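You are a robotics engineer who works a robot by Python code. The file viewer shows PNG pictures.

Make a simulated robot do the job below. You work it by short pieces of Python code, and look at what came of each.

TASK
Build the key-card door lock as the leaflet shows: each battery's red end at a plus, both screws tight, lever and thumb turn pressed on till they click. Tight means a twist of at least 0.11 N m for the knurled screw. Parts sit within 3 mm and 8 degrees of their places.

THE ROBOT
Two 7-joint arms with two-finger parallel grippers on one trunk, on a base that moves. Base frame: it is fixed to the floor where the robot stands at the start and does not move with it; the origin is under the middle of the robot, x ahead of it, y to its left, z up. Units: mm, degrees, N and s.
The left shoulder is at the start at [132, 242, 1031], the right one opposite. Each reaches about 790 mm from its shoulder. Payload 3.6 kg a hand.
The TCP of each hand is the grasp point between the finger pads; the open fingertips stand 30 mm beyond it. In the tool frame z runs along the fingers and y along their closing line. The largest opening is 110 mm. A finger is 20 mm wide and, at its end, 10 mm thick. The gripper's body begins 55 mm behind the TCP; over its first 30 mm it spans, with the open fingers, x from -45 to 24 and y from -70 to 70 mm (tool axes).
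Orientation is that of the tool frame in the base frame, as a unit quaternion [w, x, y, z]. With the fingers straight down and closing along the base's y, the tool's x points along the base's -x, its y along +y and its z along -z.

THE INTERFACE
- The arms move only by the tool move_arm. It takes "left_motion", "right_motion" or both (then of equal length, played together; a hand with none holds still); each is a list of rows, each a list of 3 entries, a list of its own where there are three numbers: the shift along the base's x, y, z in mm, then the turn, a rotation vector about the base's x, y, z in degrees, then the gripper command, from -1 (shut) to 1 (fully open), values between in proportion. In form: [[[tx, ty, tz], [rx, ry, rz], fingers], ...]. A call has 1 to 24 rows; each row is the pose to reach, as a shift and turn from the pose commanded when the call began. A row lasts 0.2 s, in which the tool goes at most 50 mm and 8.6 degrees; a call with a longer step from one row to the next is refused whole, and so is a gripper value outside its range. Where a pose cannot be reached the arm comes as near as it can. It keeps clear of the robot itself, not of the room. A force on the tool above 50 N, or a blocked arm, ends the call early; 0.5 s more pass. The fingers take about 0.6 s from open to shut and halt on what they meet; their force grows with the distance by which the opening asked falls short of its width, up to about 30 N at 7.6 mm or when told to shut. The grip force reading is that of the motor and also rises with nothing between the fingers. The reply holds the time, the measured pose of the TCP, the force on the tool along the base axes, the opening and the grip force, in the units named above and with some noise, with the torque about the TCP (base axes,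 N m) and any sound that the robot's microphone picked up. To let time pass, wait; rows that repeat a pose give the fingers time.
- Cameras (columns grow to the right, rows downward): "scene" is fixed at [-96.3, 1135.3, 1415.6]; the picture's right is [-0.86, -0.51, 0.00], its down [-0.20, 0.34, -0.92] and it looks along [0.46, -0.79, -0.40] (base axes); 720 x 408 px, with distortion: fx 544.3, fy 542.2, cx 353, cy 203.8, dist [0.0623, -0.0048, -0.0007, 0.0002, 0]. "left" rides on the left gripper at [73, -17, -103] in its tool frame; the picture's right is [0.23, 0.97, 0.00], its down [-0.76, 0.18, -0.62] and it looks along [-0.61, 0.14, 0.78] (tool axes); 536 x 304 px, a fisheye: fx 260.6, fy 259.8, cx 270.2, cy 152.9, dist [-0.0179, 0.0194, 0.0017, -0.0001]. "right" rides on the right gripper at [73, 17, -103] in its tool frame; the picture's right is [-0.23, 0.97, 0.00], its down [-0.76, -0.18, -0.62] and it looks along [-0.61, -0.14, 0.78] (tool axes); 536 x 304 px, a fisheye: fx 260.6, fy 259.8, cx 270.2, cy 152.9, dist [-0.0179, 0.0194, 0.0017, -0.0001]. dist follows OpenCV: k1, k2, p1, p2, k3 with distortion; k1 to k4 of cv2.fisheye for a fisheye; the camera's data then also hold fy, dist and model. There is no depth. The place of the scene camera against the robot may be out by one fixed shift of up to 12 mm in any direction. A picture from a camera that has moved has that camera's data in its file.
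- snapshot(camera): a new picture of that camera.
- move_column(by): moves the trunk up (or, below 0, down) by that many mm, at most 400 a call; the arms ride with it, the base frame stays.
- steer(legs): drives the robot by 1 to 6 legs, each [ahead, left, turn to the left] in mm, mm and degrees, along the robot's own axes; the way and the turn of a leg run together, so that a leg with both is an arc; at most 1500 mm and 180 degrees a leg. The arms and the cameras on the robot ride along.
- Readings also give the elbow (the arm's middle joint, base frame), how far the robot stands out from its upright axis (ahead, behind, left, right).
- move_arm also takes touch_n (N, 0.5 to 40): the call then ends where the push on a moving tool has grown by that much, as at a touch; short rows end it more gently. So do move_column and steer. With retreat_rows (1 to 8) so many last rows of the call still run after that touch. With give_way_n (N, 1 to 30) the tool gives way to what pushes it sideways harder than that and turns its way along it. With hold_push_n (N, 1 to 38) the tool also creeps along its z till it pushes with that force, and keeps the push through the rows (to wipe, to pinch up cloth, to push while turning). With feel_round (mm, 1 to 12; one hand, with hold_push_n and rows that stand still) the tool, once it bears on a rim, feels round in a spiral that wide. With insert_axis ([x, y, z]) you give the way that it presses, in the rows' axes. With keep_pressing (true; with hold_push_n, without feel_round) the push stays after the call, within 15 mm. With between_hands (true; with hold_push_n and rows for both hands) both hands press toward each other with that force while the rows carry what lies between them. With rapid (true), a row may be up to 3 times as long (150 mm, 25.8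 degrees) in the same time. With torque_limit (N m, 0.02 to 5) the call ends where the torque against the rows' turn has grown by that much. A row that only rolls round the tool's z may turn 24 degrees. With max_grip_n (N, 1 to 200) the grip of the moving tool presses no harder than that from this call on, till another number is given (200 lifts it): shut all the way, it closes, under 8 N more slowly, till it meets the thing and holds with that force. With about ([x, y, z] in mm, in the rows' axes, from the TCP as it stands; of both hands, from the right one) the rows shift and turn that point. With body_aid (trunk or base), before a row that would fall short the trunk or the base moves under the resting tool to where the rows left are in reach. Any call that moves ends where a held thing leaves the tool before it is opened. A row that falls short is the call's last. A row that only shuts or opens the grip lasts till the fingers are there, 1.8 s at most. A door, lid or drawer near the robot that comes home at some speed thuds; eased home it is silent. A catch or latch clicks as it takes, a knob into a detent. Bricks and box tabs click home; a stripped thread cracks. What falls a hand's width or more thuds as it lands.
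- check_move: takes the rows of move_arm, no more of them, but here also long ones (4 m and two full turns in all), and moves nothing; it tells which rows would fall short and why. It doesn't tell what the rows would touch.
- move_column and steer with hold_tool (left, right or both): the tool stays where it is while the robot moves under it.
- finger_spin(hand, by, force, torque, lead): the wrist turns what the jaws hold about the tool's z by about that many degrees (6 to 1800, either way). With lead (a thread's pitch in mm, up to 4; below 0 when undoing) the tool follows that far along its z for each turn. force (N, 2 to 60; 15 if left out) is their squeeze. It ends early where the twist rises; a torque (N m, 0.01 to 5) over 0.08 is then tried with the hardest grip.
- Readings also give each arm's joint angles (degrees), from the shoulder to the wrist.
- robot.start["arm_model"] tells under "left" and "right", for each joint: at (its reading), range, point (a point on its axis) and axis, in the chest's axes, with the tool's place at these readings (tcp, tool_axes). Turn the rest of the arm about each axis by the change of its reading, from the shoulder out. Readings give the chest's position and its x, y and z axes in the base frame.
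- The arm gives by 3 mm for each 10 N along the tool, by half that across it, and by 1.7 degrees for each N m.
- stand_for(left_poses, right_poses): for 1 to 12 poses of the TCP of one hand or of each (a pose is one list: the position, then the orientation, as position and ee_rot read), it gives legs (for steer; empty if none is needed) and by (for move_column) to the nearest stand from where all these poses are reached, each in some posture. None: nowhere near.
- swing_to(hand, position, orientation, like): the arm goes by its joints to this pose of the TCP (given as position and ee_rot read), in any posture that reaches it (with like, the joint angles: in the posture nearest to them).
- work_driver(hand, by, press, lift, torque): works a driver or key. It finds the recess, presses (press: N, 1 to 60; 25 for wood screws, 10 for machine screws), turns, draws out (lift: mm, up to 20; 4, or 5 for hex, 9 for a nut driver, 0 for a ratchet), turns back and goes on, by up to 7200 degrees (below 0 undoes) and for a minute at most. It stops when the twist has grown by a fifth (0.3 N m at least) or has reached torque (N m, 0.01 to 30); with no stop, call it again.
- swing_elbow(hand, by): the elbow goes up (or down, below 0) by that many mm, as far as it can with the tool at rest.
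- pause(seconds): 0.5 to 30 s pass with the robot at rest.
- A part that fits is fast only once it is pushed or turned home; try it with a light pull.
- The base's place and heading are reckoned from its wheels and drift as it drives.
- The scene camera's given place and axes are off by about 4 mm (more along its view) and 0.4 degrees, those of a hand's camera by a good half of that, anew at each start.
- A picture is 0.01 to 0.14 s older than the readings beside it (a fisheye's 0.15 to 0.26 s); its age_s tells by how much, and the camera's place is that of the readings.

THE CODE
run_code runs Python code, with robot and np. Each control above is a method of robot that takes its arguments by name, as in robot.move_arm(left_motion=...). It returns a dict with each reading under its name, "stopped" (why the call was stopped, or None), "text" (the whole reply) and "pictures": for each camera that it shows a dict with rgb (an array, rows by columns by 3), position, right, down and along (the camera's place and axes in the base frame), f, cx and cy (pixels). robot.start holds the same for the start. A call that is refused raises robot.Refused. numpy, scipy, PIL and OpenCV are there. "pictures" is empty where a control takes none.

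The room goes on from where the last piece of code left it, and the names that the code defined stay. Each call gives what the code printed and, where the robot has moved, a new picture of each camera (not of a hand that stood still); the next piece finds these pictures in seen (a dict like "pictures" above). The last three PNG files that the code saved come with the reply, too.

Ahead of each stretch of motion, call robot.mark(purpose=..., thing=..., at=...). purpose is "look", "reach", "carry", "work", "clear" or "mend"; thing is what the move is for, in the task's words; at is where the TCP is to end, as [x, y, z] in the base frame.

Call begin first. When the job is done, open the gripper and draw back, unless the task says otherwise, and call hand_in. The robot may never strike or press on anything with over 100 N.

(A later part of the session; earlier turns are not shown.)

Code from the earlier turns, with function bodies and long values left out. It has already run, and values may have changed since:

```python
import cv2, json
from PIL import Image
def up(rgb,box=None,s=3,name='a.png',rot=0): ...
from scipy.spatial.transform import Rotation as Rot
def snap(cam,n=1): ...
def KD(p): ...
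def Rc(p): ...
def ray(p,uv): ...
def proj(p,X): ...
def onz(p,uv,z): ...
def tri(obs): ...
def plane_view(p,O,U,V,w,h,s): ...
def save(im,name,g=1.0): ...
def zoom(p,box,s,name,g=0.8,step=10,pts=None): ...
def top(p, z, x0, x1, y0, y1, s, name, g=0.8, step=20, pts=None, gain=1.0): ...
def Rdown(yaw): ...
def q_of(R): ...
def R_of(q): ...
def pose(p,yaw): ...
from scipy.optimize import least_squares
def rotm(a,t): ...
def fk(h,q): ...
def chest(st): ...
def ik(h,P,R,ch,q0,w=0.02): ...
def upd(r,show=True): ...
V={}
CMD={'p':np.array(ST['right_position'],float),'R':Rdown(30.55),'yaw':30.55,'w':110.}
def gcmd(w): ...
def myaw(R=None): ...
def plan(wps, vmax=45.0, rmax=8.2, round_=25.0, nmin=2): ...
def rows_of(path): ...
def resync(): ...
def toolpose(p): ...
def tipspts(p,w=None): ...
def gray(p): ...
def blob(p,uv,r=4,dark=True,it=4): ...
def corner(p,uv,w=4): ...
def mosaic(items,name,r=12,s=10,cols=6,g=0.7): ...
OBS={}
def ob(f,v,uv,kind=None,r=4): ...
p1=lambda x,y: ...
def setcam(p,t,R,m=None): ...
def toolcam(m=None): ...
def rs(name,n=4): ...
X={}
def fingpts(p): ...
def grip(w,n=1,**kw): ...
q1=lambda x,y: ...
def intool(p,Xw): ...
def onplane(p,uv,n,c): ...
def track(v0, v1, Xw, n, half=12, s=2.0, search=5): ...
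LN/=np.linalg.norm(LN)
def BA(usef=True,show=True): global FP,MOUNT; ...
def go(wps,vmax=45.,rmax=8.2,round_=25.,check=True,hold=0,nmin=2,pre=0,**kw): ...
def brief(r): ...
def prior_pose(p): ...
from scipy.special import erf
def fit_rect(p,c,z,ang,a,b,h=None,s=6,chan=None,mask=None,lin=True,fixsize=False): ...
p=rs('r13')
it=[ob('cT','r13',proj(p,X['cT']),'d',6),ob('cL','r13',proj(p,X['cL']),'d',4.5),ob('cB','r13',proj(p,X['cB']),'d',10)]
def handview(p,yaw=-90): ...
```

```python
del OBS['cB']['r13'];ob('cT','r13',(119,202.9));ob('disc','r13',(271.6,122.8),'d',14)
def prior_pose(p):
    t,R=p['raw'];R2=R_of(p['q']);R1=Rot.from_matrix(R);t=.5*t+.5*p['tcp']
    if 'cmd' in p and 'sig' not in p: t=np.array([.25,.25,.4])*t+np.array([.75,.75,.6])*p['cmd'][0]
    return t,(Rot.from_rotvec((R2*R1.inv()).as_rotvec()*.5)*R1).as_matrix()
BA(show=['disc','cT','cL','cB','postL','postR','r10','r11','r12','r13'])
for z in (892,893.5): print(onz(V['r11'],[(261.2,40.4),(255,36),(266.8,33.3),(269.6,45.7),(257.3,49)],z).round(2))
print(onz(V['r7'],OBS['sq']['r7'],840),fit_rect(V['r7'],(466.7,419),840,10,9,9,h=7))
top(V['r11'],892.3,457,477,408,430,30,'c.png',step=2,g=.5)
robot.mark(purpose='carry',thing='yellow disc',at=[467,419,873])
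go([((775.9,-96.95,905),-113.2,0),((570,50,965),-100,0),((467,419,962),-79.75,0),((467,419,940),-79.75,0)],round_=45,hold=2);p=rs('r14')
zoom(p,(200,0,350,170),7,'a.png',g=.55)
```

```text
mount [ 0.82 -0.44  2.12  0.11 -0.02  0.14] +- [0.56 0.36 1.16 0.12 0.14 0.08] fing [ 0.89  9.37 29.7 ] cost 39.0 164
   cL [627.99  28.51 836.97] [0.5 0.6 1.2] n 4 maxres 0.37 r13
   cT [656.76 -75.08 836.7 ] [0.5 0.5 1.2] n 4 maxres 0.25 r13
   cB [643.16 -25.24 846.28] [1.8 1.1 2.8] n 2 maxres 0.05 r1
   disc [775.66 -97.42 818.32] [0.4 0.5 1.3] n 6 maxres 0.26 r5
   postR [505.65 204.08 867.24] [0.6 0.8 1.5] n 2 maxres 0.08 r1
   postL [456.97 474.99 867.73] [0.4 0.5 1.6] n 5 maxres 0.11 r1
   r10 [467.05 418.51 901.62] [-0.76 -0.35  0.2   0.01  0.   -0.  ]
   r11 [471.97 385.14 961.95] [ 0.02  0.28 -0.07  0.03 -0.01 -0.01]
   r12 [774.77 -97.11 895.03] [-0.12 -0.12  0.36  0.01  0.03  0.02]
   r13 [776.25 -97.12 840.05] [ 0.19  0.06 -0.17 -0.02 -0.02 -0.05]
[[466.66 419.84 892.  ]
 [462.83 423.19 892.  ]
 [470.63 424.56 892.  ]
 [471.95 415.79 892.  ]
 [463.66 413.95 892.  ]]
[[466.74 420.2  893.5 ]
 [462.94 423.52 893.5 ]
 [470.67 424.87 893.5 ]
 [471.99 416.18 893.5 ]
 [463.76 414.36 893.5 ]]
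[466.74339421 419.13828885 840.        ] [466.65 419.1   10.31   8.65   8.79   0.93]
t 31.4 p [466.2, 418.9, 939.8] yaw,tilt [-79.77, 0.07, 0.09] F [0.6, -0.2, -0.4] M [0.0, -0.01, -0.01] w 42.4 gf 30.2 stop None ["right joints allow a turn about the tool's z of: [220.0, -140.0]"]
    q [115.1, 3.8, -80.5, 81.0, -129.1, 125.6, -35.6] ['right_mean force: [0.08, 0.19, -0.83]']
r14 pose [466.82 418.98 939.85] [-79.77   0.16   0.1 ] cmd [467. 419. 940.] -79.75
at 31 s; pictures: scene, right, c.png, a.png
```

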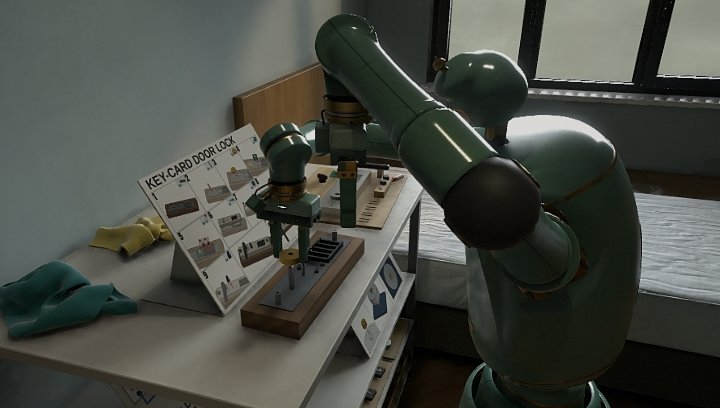

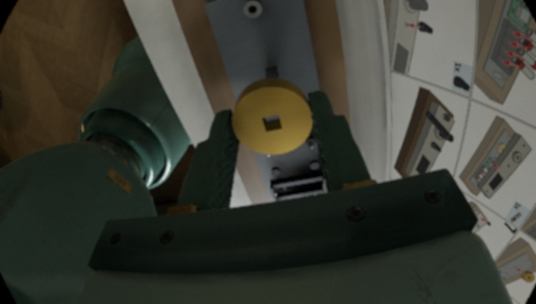

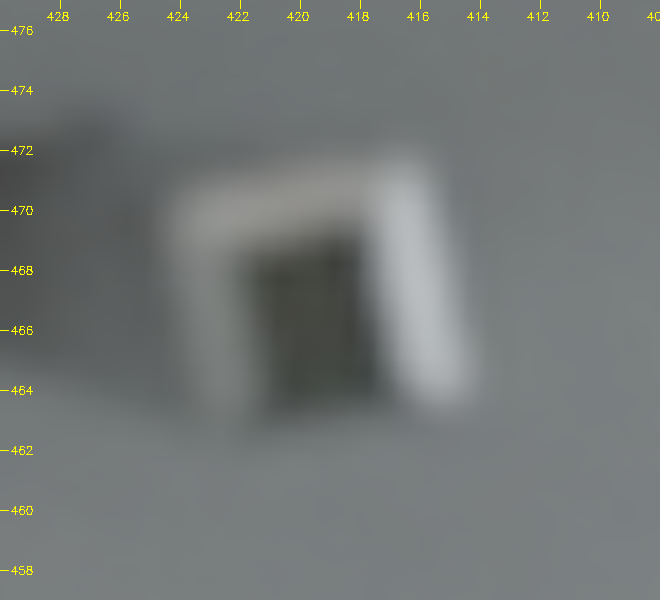

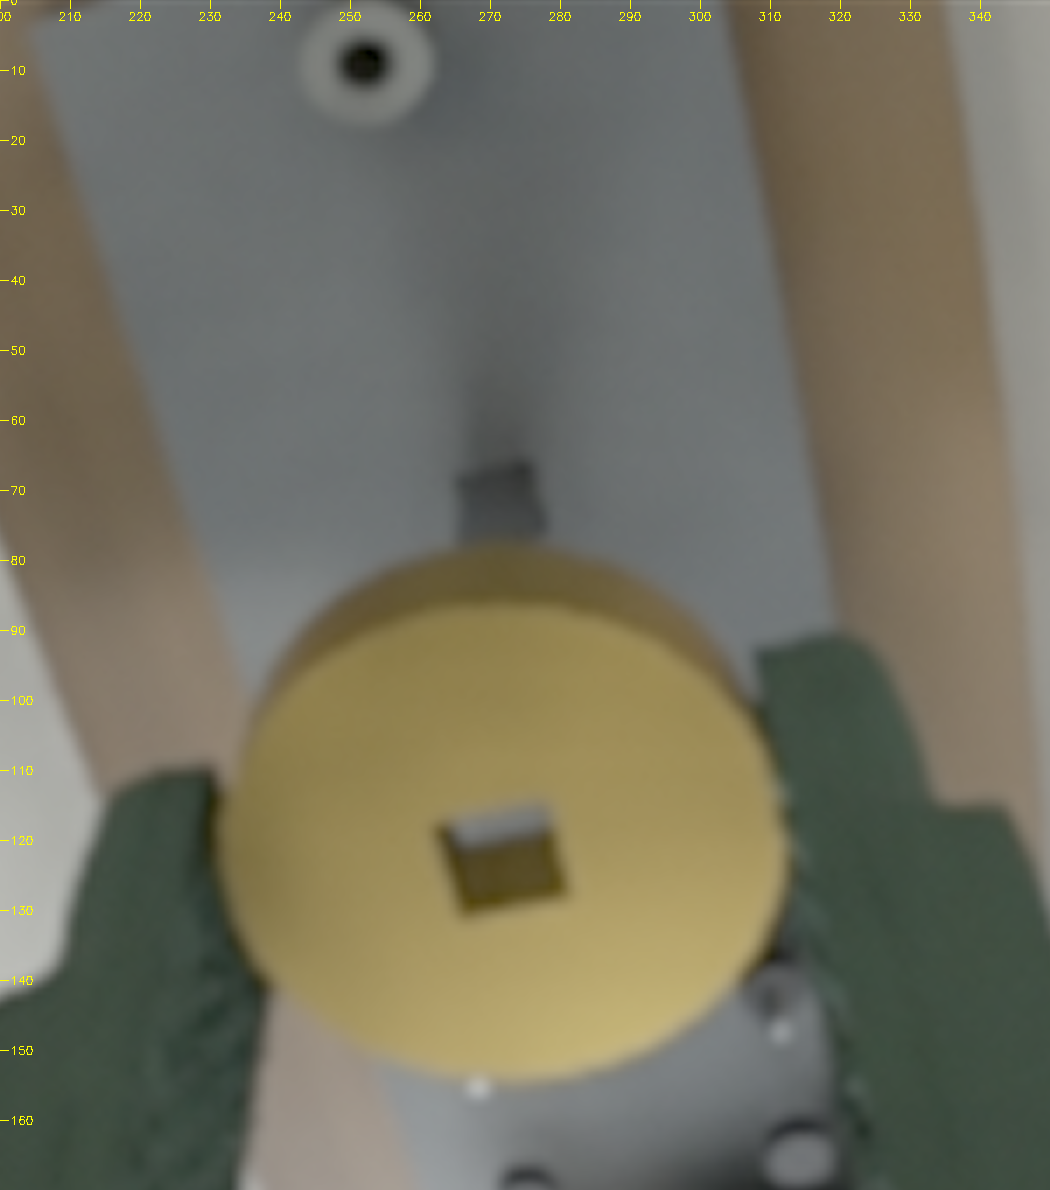

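```python
def loc(v):
    p=V[v];fs=[f for f in OBS if v in OBS[f] and f in X];t,R=prior_pose(p);sg=p.get('sig',(.4,.07))
    def fun(d):
        setcam(p,t+d[:3],Rot.from_rotvec(np.radians(d[3:])).as_matrix()@R)
        return np.r_[d[:3]/sg[0],d[3:]/sg[1],(proj(p,[X[f] for f in fs])-np.array([OBS[f][v] for f in fs])).ravel()/.3]
    s=least_squares(fun,np.zeros(6),loss='soft_l1',f_scale=2);fun(s.x);p['d']=s.x
    print('loc',v,p['t'].round(2),[round(float(a),2) for a in myaw(Rot.from_matrix(p['R']))],'minus cmd',(p['t']-p['cmd'][0]).round(2),'n',len(fs),'rms px',round(.3*np.sqrt(np.mean(s.fun[6:]**2)),2))
def leaf(v,ref='r7'):
    for f in [f for f in X if f.startswith('lf_') or f in('thumbp','lsL','lsR')]:
        u=proj(V[v],X[f])
        if not(15<u[0]<520 and 12<u[1]<290): continue
        rf=min([k for k in OBS[f] if k!=v],key=lambda k:np.linalg.norm(V[k]['t']-V[v]['t']))
        Xw=onplane(V[rf],OBS[f][rf],LN,LN@X[f]);u2,c=track(rf,v,Xw,LN)
        if c>.9: ob(f,v,u2)
ob('postL','r14',(252,9),'d',6);leaf('r14');ob('pinF','r14',(311.4,147.1),'b',3);ob('pinN','r14',(268.3,155.2));ob('bossF','r14',(314.2,165.3));loc('r14')
tgt=np.array([467.2,419.45])-(V['r14']['t']-CMD['p'])[:2];print(tgt)
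r=go([((*tgt,930),-79.75,0)],vmax=10)
r=go([((*tgt,910),-79.75,0)],vmax=3,touch_n=5)
if not r['stopped']: r=go([((*tgt,868),-79.75,0)],vmax=5,touch_n=5)
```

```text
loc r14 [466.55 418.82 940.35] [-79.8, 0.18, 0.1] minus cmd [-0.45 -0.18  0.35] n 8 rms px 0.13
[467.64665491 419.63364377]
t 32.3 p [467.6, 420.5, 930.8] yaw,tilt [-79.77, 0.07, 0.09] F [-0.8, -0.9, -0.6] M [0.0, 0.0, -0.01] w 42.4 gf 29.8 stop None ["right joints allow a turn about the tool's z of: [220.0, -140.0]"]
    q [114.0, 3.8, -80.9, 81.2, -129.5, 124.6, -35.1] []
t 34.6 p [468.3, 419.4, 909.4] yaw,tilt [-79.77, 0.07, 0.09] F [0.6, 0.0, -0.4] M [-0.03, 0.0, 0.01] w 42.4 gf 30.1 stop None ["right joints allow a turn about the tool's z of: [220.0, -140.0]"]
    q [111.7, 4.2, -81.6, 82.3, -130.4, 122.6, -33.7] []
t 37.0 p [468.2, 419.3, 875.7] yaw,tilt [-79.77, 0.07, 0.09] F [-0.4, 0.6, -0.4] M [0.03, 0.01, 0.02] w 42.4 gf 30.1 stop stopped in row 10 (right hand): the force on the tool changed by as much as was asked; the commanded pose now lies on the row's line, as far along as the tool got ["right joints allow a turn about the tool's z of: [220.0, -150.0]"]
    q [107.8, 4.7, -83.1, 83.7, -131.8, 119.2, -31.3] []
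    now [467.65 419.63 875.01]
at 37 s; pictures: scene, right
```

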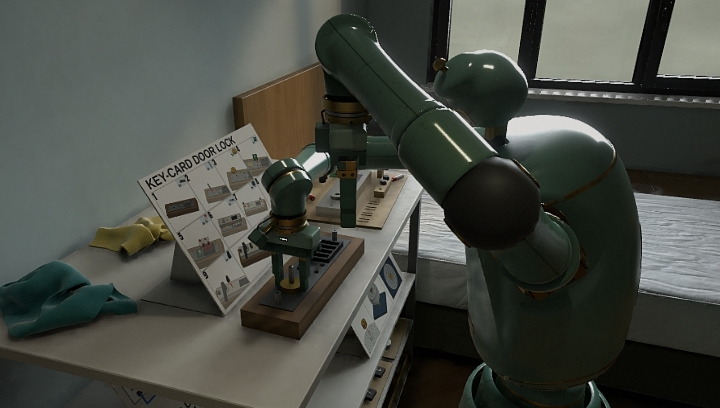

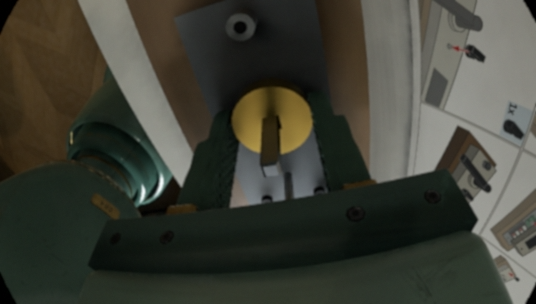

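```python
robot.mark(purpose='clear',thing='yellow disc',at=[468,420,950])
grip(58);p=rs('r15')
go([((*tgt,948),-79.75,58)],hold=2);rs('r16')
robot.mark(purpose='reach',thing='circuit board',at=[783,-247,842])
go([((560,60,975),-115,54),((765,-215,950),-155,50),((783,-247,895),-159,50)],round_=60,hold=2);rs('r17')
zoom(V['r16'],(200,0,360,200),7,'a.png',g=.55);zoom(V['r17'],(60,0,460,215),4,'b.png',step=20);zoom(V['r15'],(200,70,360,210),7,'c.png',g=.55)
```

```text
t 37.6 p [468.3, 419.7, 875.5] yaw,tilt [-79.77, 0.0, 0.0] F [0.0, -0.1, -0.6] M [-0.03, -0.01, 0.02] w 57.9 gf 0.0 stop None ["right joints allow a turn about the tool's z of: [220.0, -150.0]"]
    q [107.8, 4.6, -83.2, 83.5, -131.8, 119.1, -31.3] ['right_mean force: [-0.2, 0.28, -0.28]']
r15 pose [467.8  419.64 874.92] [-7.975e+01  6.000e-02  4.000e-02] cmd [467.65 419.63 875.01] -79.75
t 38.9 p [466.7, 419.7, 948.7] yaw,tilt [-79.77, 0.0, 0.0] F [0.1, 0.1, 0.6] M [0.01, -0.01, -0.02] w 57.9 gf 0.1 stop None ["right joints allow a turn about the tool's z of: [230.0, -140.0]"]
    q [117.1, 3.6, -81.6, 79.9, -126.5, 124.6, -35.7] ['right_mean force: [0.12, 0.31, 0.2]']
r16 pose [467.47 419.72 948.32] [-7.979e+01  6.000e-02  4.000e-02] cmd [467.65 419.63 948.  ] -79.75
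t 43.5 p [784.3, -246.4, 895.4] yaw,tilt [-159.02, 0.13, -0.09] F [-0.1, -0.4, -0.7] M [-0.03, 0.0, 0.02] w 51.6 gf 0.0 stop None ["right joints allow a turn about the tool's z of: [240.0, -110.0]"]
    q [110.4, 78.1, -80.0, 51.5, -140.5, 123.9, -60.8] ['right_mean force: [0.28, 0.32, -0.2]']
r17 pose [ 783.2  -246.98  895.29] [-1.5904e+02  6.0000e-02 -5.0000e-02] cmd [ 783. -247.  895.] -159.0
at 43 s; pictures: scene, right, a.png, b.png, c.png
```

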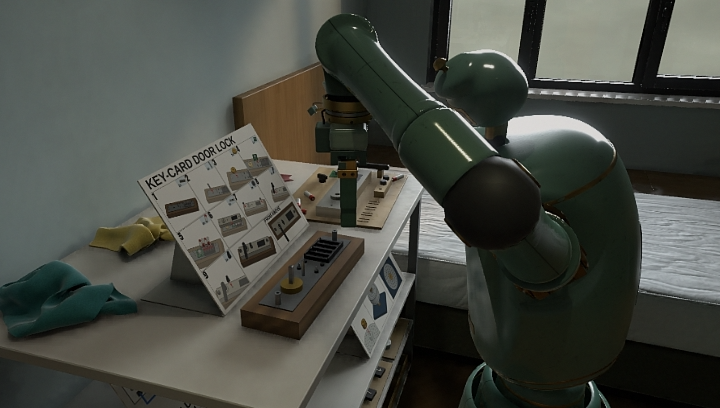

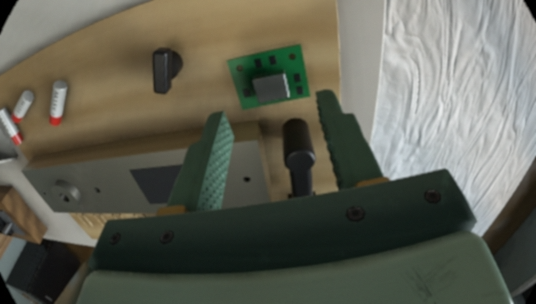

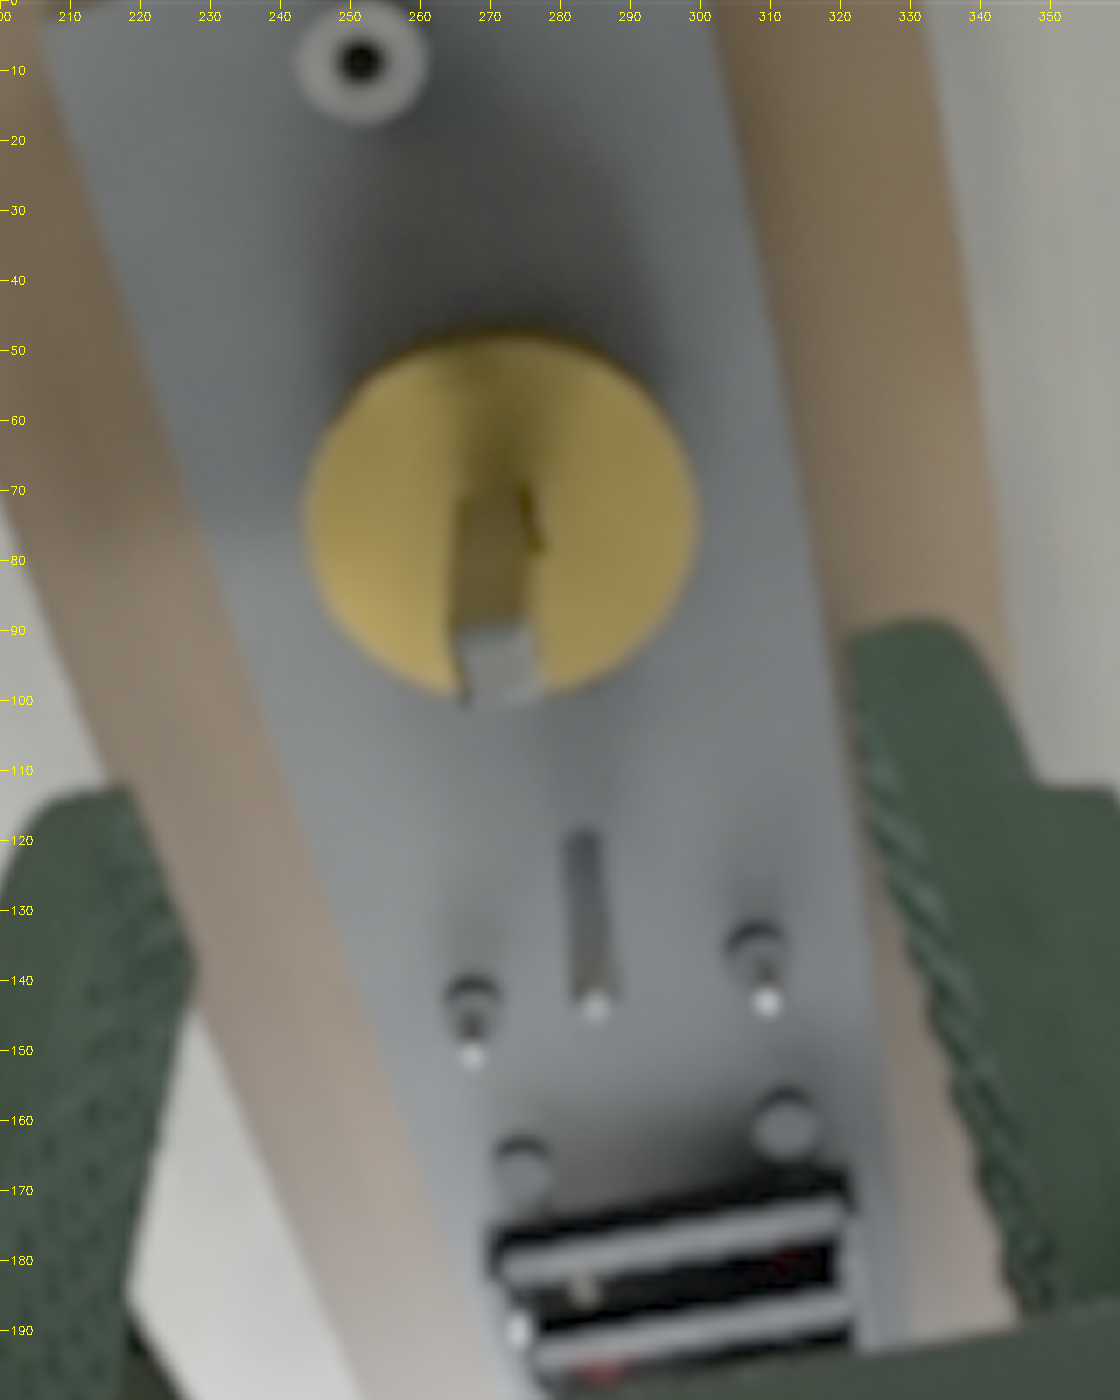

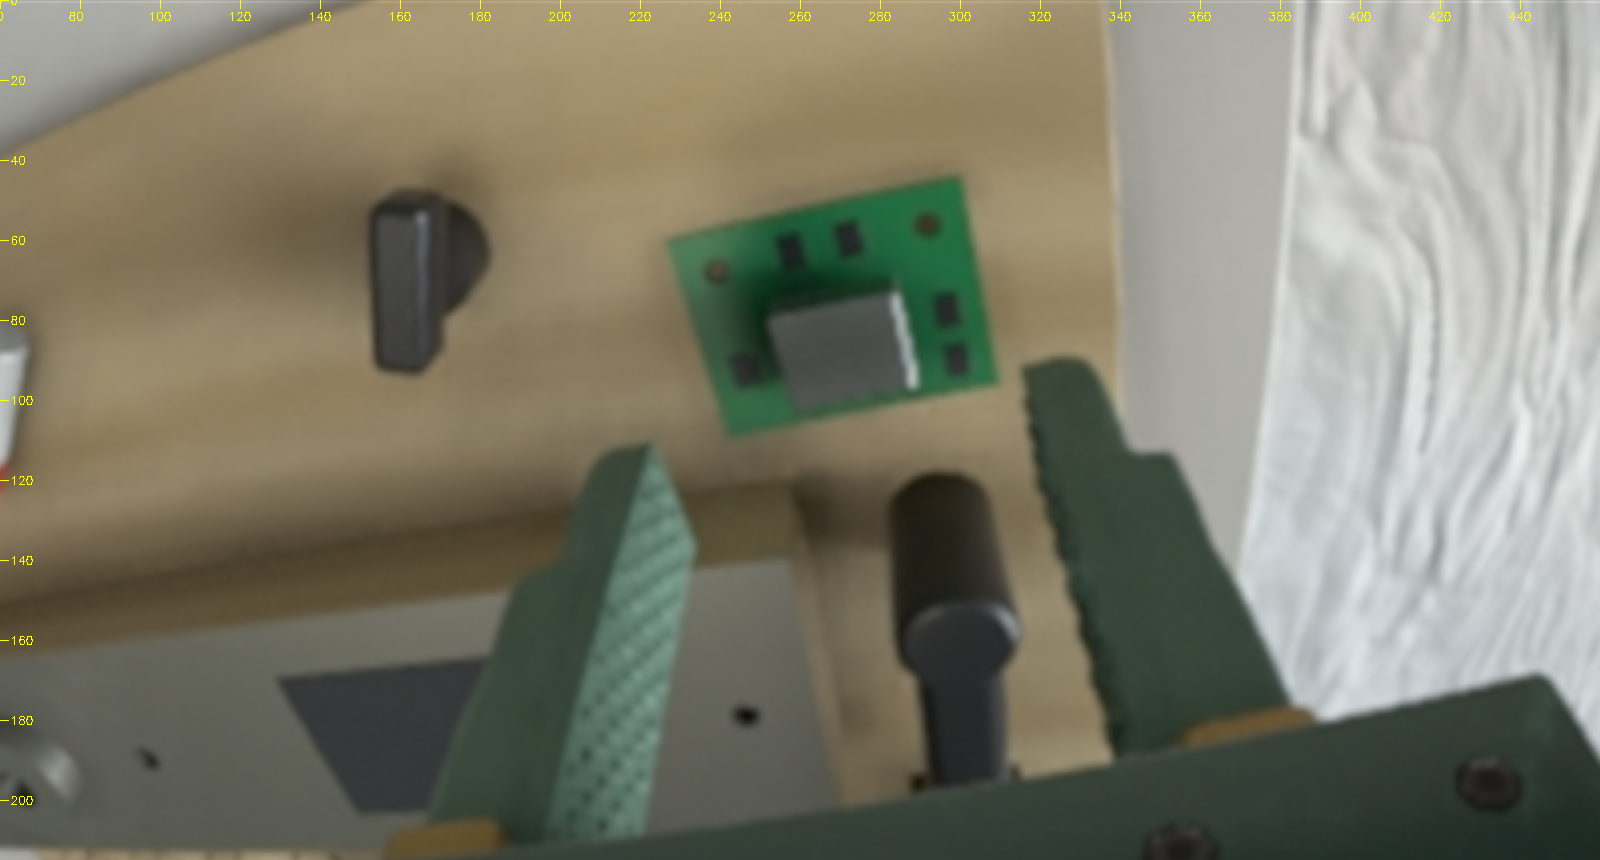

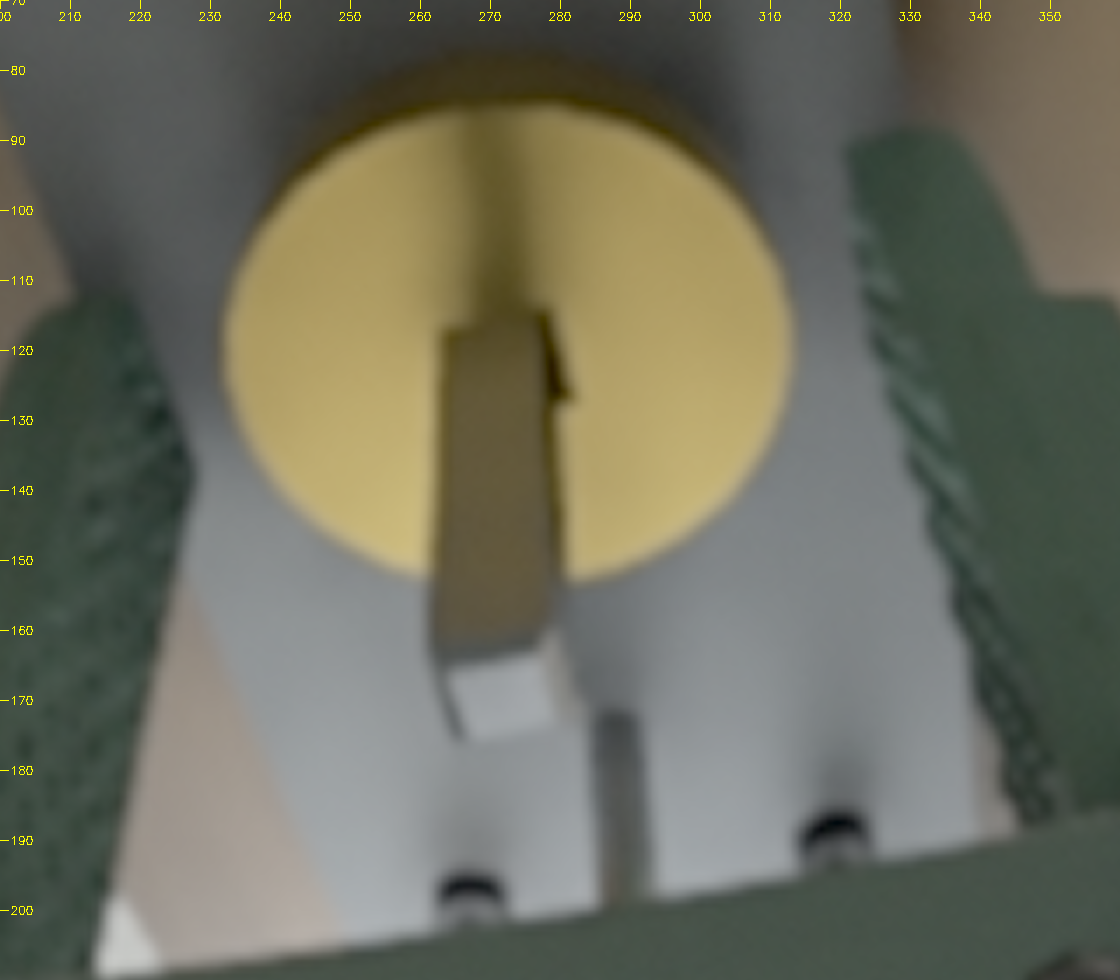

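```python
zoom(V['r17'],(215,35,325,120),12,'b.png',g=.6,step=5)
it=[ob('postL','r15',proj(V['r15'],X['postL']),'d',8),ob('postL','r16',(251.5,8.7),'d',6),
ob('pinF','r16',(309.6,143.1),'b',3),ob('pinN','r16',(267.4,150.8),'b',3),ob('bossF','r16',(312,161.3)),ob('bossN','r16',(274.8,168.3)),ob('shaft','r16',(285.1,143.7)),
ob('sptop','r16',(271.4,94.6)),ob('sptop','r15',(271.8,169.4)),
ob('pcb_h1','r17',(239.5,67.8)),ob('pcb_h2','r17',(291.8,56.2)),ob('pcb_c1','r17',(226.3,60.3)),ob('cR','r17',(246.6,178.9),'d',5.5),ob('pad_fl','r17',(129,169.5),'c'),ob('pad_nl','r17',(149.6,203.5),'c')]
leaf('r15');leaf('r16')
mosaic(it,'a.png')
a=[]
for v in ['r3','r4']:
    a.append(top(V[v],823,755,815,-285,-205,8,None,step=5))
a.append(top(V['r17'],823,755,815,-285,-205,8,None,step=5))
Image.fromarray(np.vstack(a)).save('c.png')
```

```text
at 43 s; pictures: b.png, a.png, c.png
```

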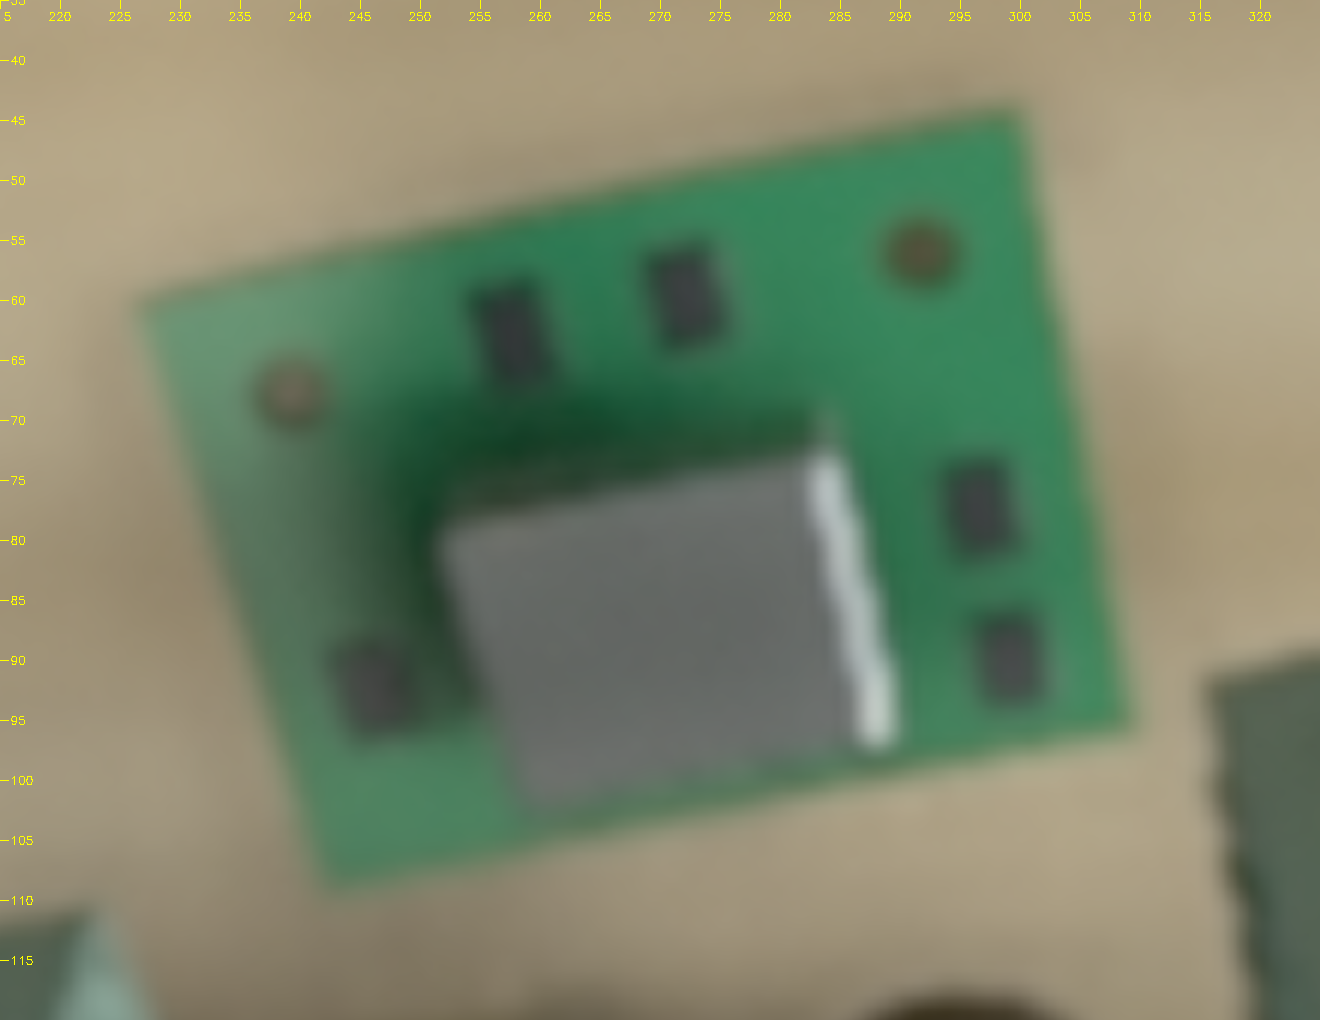

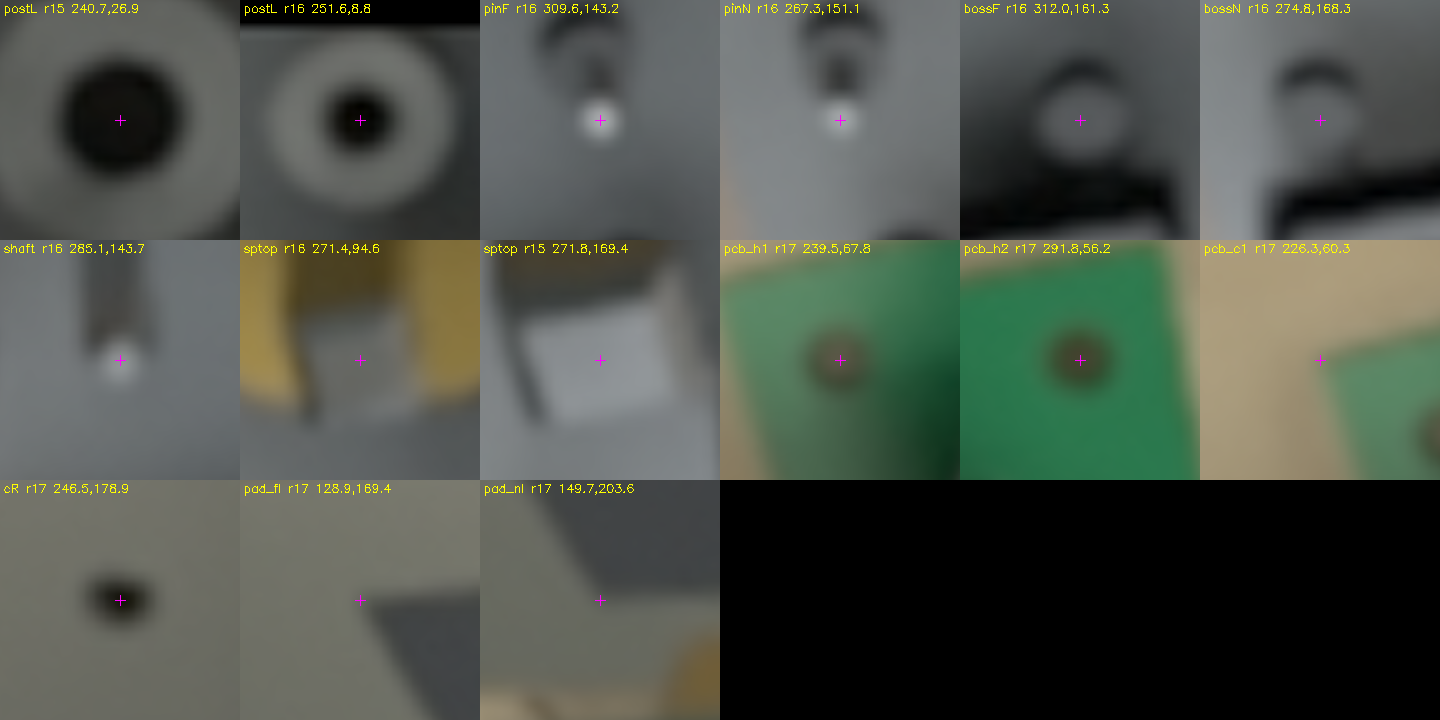

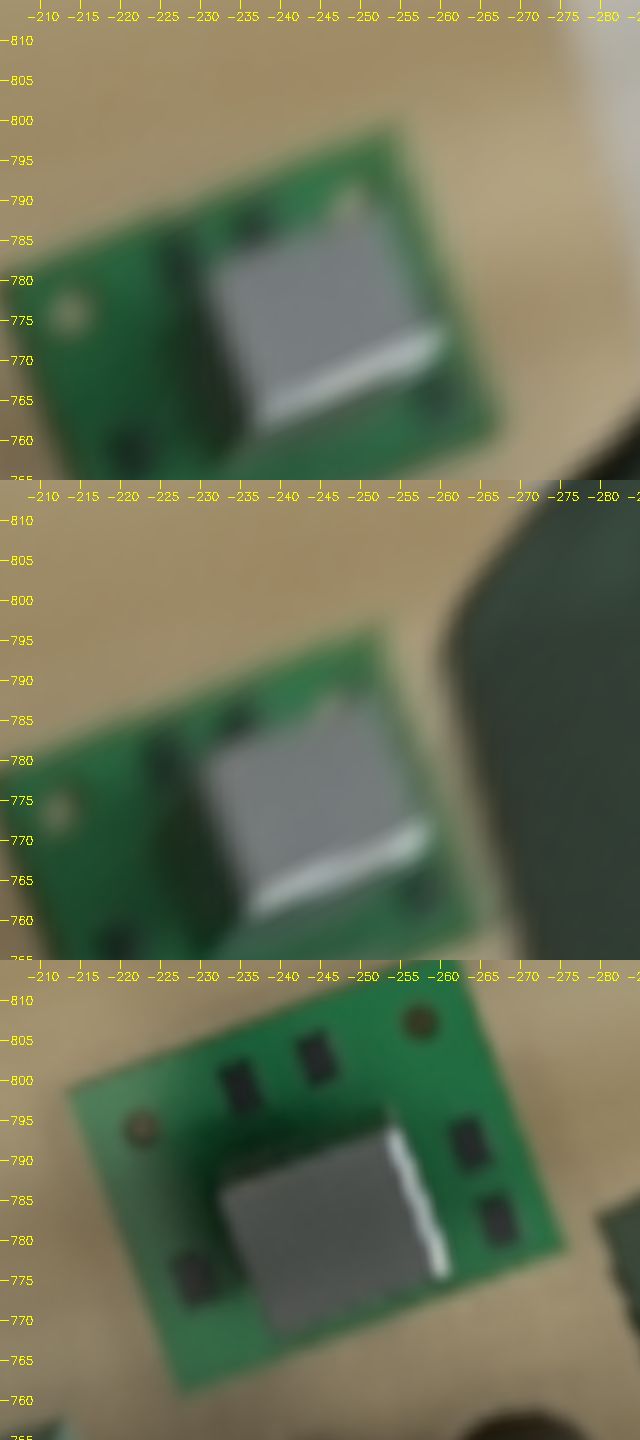

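```python
import time
ob('pcb_c2','r17',(300.3,43.6));ob('pcb_c2','r3',proj(V['r3'],[800.7,-255,823]));ob('pcb_c2','r4',proj(V['r4'],[797.7,-252.7,823]))
ob('blockc','r17',proj(V['r17'],[781,-246.7,823]));ob('blockc','r3',proj(V['r3'],[776,-245.2,823]));ob('blockc','r4',proj(V['r4'],[774.7,-244.3,823]))
del OBS['sptop']['r11']
t0=time.time();BA(show=['pcb_h1','pcb_c1','pcb_c2','blockc','cR','cL','cT','pinF','pinN','bossF','bossN','shaft','sptop','postL','postR','r15','r16','r17','r14']);print(time.time()-t0)
p=V['r17'];z=X['pcb_h1'][2]
h=onz(p,[(239.5,67.8),(291.8,56.2)],z);c=onz(p,[(226.3,60.3),(300.3,43.6),(310,96),(242,109.5)],z);print(h,c,np.linalg.norm(h[0]-h[1]),np.degrees(np.arctan2((h[1]-h[0])[0],-(h[1]-h[0])[1])))
print(fit_rect(p,c.mean(0),z,21,41,56,chan=[-1,1,0],s=3,mask=lambda x,y:np.hypot(x-c.mean(0)[0]+4,y-c.mean(0)[1])>21))
b=onz(p,[(251.3,79.3),(285,72.3),(290,97.5),(258.7,103.3)],X['blockc'][2]);print(b,b.mean(0))
```

```text
mount [ 0.64 -0.48  2.13  0.11  0.04  0.11] +- [0.52 0.32 1.15 0.11 0.13 0.07] fing [ 0.86  9.36 29.69] cost 53.7 232
   cL [627.97  28.5  836.88] [0.5 0.6 1.2] n 4 maxres 0.39 r13
   cT [656.79 -75.06 836.55] [0.4 0.4 1.2] n 4 maxres 0.23 r13
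   cR [ 701.17 -236.79  836.75] [0.5 0.4 1.2] n 3 maxres 0.22 r4
   pcb_h1 [ 788.3  -221.69  808.01] [0.5 0.4 1.3] n 3 maxres 0.37 r17
   pcb_c1 [ 793.34 -211.29  807.94] [0.5 0.4 1.3] n 3 maxres 0.3 r4
   postR [505.82 204.07 866.89] [0.5 0.8 1.5] n 2 maxres 0.09 r1
   postL [457.12 475.13 867.29] [0.3 0.5 1.5] n 8 maxres 0.22 r15
   bossF [504.69 321.47 846.28] [0.3 0.7 1.3] n 5 maxres 0.29 r14
   bossN [465.72 315.07 847.52] [0.3 0.7 1.3] n 4 maxres 0.38 r6
   pinF [499.6  351.22 855.11] [0.4 1.4 2.3] n 3 maxres 0.13 r11
   pinN [460.03 344.14 855.04] [0.3 1.5 2.4] n 3 maxres 0.22 r16
   shaft [476.04 370.86 880.95] [0.3 1.2 2.2] n 2 maxres 0.05 r16
   sptop [467.33 421.78 895.43] [0.3 0.8 1.5] n 2 maxres 0.3 r16
   pcb_c2 [ 813.58 -264.14  808.97] [0.5 0.5 1.4] n 3 maxres 0.29 r3
   blockc [ 778.93 -247.29  818.94] [0.5 0.4 1.3] n 3 maxres 0.17 r4
   r14 [466.67 418.99 940.28] [-0.15  0.01  0.44 -0.   -0.   -0.01]
   r15 [467.4  419.16 875.12] [-0.4  -0.47  0.19  0.    0.01 -0.01]
   r16 [467.63 419.78 948.02] [ 0.16  0.06 -0.3   0.04 -0.03 -0.01]
   r17 [ 783.   -247.2   895.39] [-0.2  -0.22  0.11  0.    0.    0.04]
3.4484193325042725
[[ 788.15668623 -221.95313511  808.00516715]
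 [ 802.63114899 -259.62422935  808.00516715]] [[ 793.26752857 -211.45099491  808.00516715]
 [ 813.4500953  -264.10470954  808.00516715]
 [ 771.80424361 -279.92509454  808.00516715]
 [ 751.73982409 -226.93899082  808.00516715]] 40.35618184838868 21.01840328166772
[ 782.68 -245.91   20.87   44.71   56.22    1.04]
[[ 784.13939863 -232.12224712  818.94420528]
 [ 792.89432991 -255.51651523  818.94420528]
 [ 773.17380431 -262.57693877  818.94420528]
 [ 764.94841146 -239.75584572  818.94420528]] [ 778.78898608 -247.49288671  818.94420528]
at 43 s; pictures: none, as the robot has not moved
```

```python
go([((778.8,-247.2,841.0),-159.05,36)],vmax=25)
grip(0)
p=rs('r18');zoom(p,(200,50,350,170),8,'a.png',g=.6,step=5)
```

```text
t 44.6 p [778.6, -247.0, 841.1] yaw,tilt [-159.02, -0.09, -0.13] F [0.0, -0.3, 0.1] M [-0.02, -0.01, -0.01] w 35.8 gf 0.1 stop None ["right joints allow a turn about the tool's z of: [220.0, -120.0]"]
    q [99.5, 80.3, -78.5, 55.2, -129.4, 111.7, -52.2] []
t 45.4 p [778.7, -247.2, 841.1] yaw,tilt [-159.02, -0.09, -0.13] F [0.4, -0.1, 0.2] M [0.01, 0.01, 0.0] w 22.9 gf 29.9 stop None ["right joints allow a turn about the tool's z of: [220.0, -120.0]"]
    q [99.5, 80.3, -78.5, 55.1, -129.4, 111.8, -52.3] ['right_mean force: [-0.22, -0.31, 0.31]']
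r18 pose [ 778.82 -247.15  841.  ] [-1.5893e+02 -1.5000e-01 -1.4000e-01] cmd [ 778.8 -247.2  841. ] -159.05
at 45 s; pictures: scene, right, a.png
```

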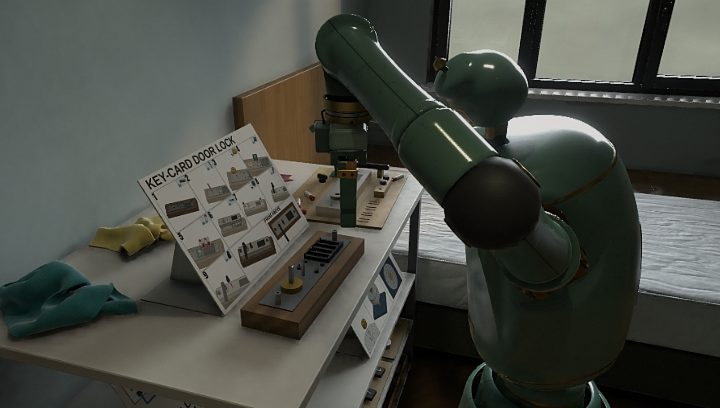

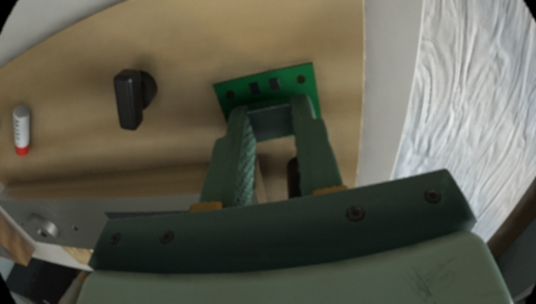

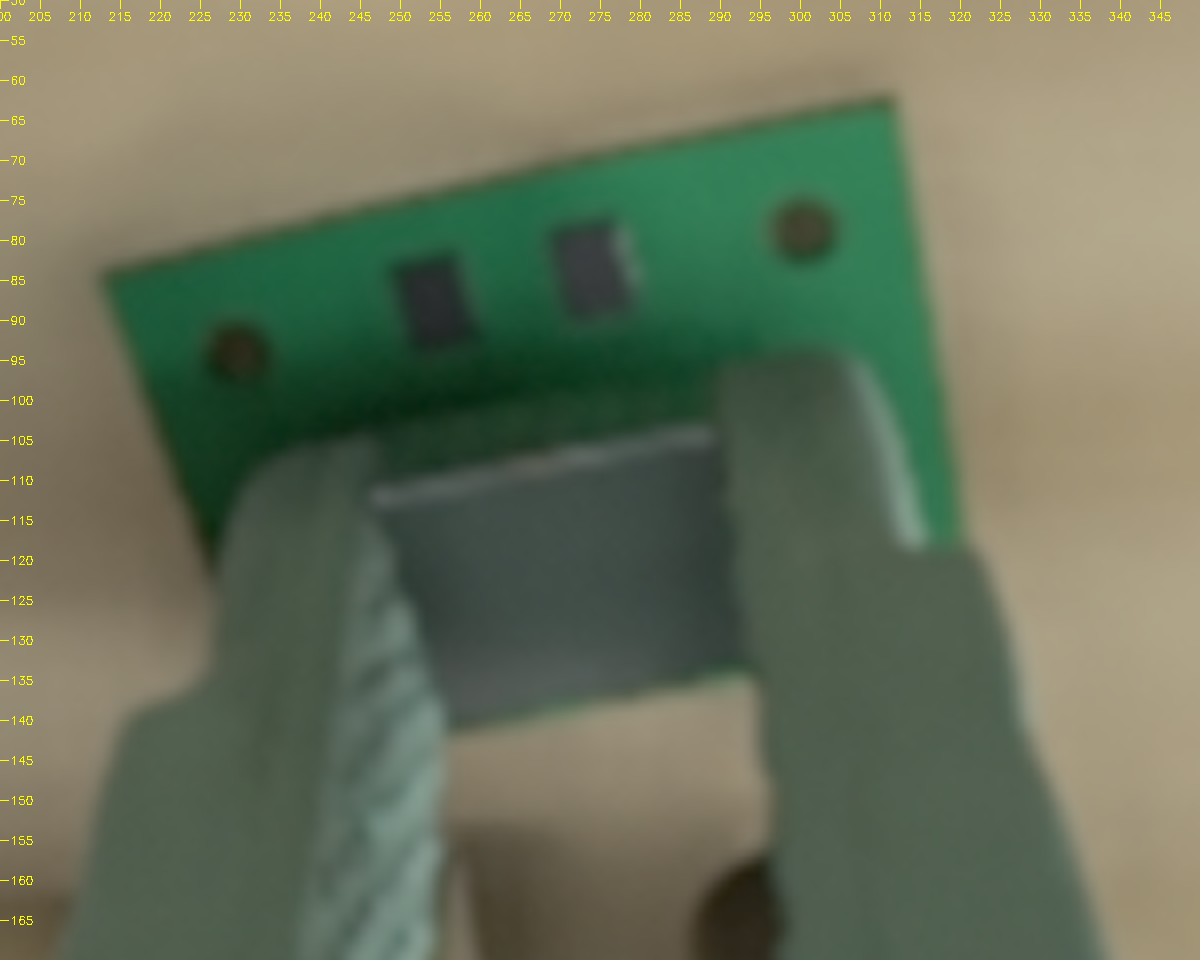

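```python
tc=toolcam();hh=np.array([onplane(tc,uv,[0,0,1],33) for uv in [(229.7,94.1),(300.5,78.9)]]);print(hh,hh.mean(0))
PM=(X['pinF']+X['pinN'])/2;Rl=Rdown(-79.75).as_matrix();tgt=(PM-Rl@hh.mean(0))[:2];print(tgt)
robot.mark(purpose='carry',thing='circuit board',at=[*tgt,881])
go([((778.8,-247.2,915),-159.05,0),((560,60,960),-115,0),((*tgt,950),-79.75,0),((*tgt,925),-79.75,0)],round_=45,hold=2);p=rs('r19')
zoom(p,(190,0,350,130),9,'a.png',g=.55,pts=proj(p,[X[f] for f in X]))
```

```text
[[ 17.09588209 -20.71544493  33.        ]
 [ 17.08192159  20.07407765  33.        ]] [17.08890184 -0.32068364 33.        ]
[483.17226419 330.92472656]
t 49.6 p [483.5, 330.7, 925.4] yaw,tilt [-79.61, 0.0, 0.0] F [0.5, 0.5, 0.3] M [-0.05, 0.02, 0.01] w 22.9 gf 30.3 stop None ["right joints allow a turn about the tool's z of: [220.0, -150.0]"]
    q [113.2, 20.4, -80.5, 101.9, -126.5, 124.4, -31.0] ['right_mean force: [0.19, 0.21, -0.41]']
r19 pose [483.18 331.   925.33] [-7.959e+01 -2.000e-02  1.000e-02] cmd [483.17 330.92 925.  ] -79.75
at 50 s; pictures: scene, right, a.png
```

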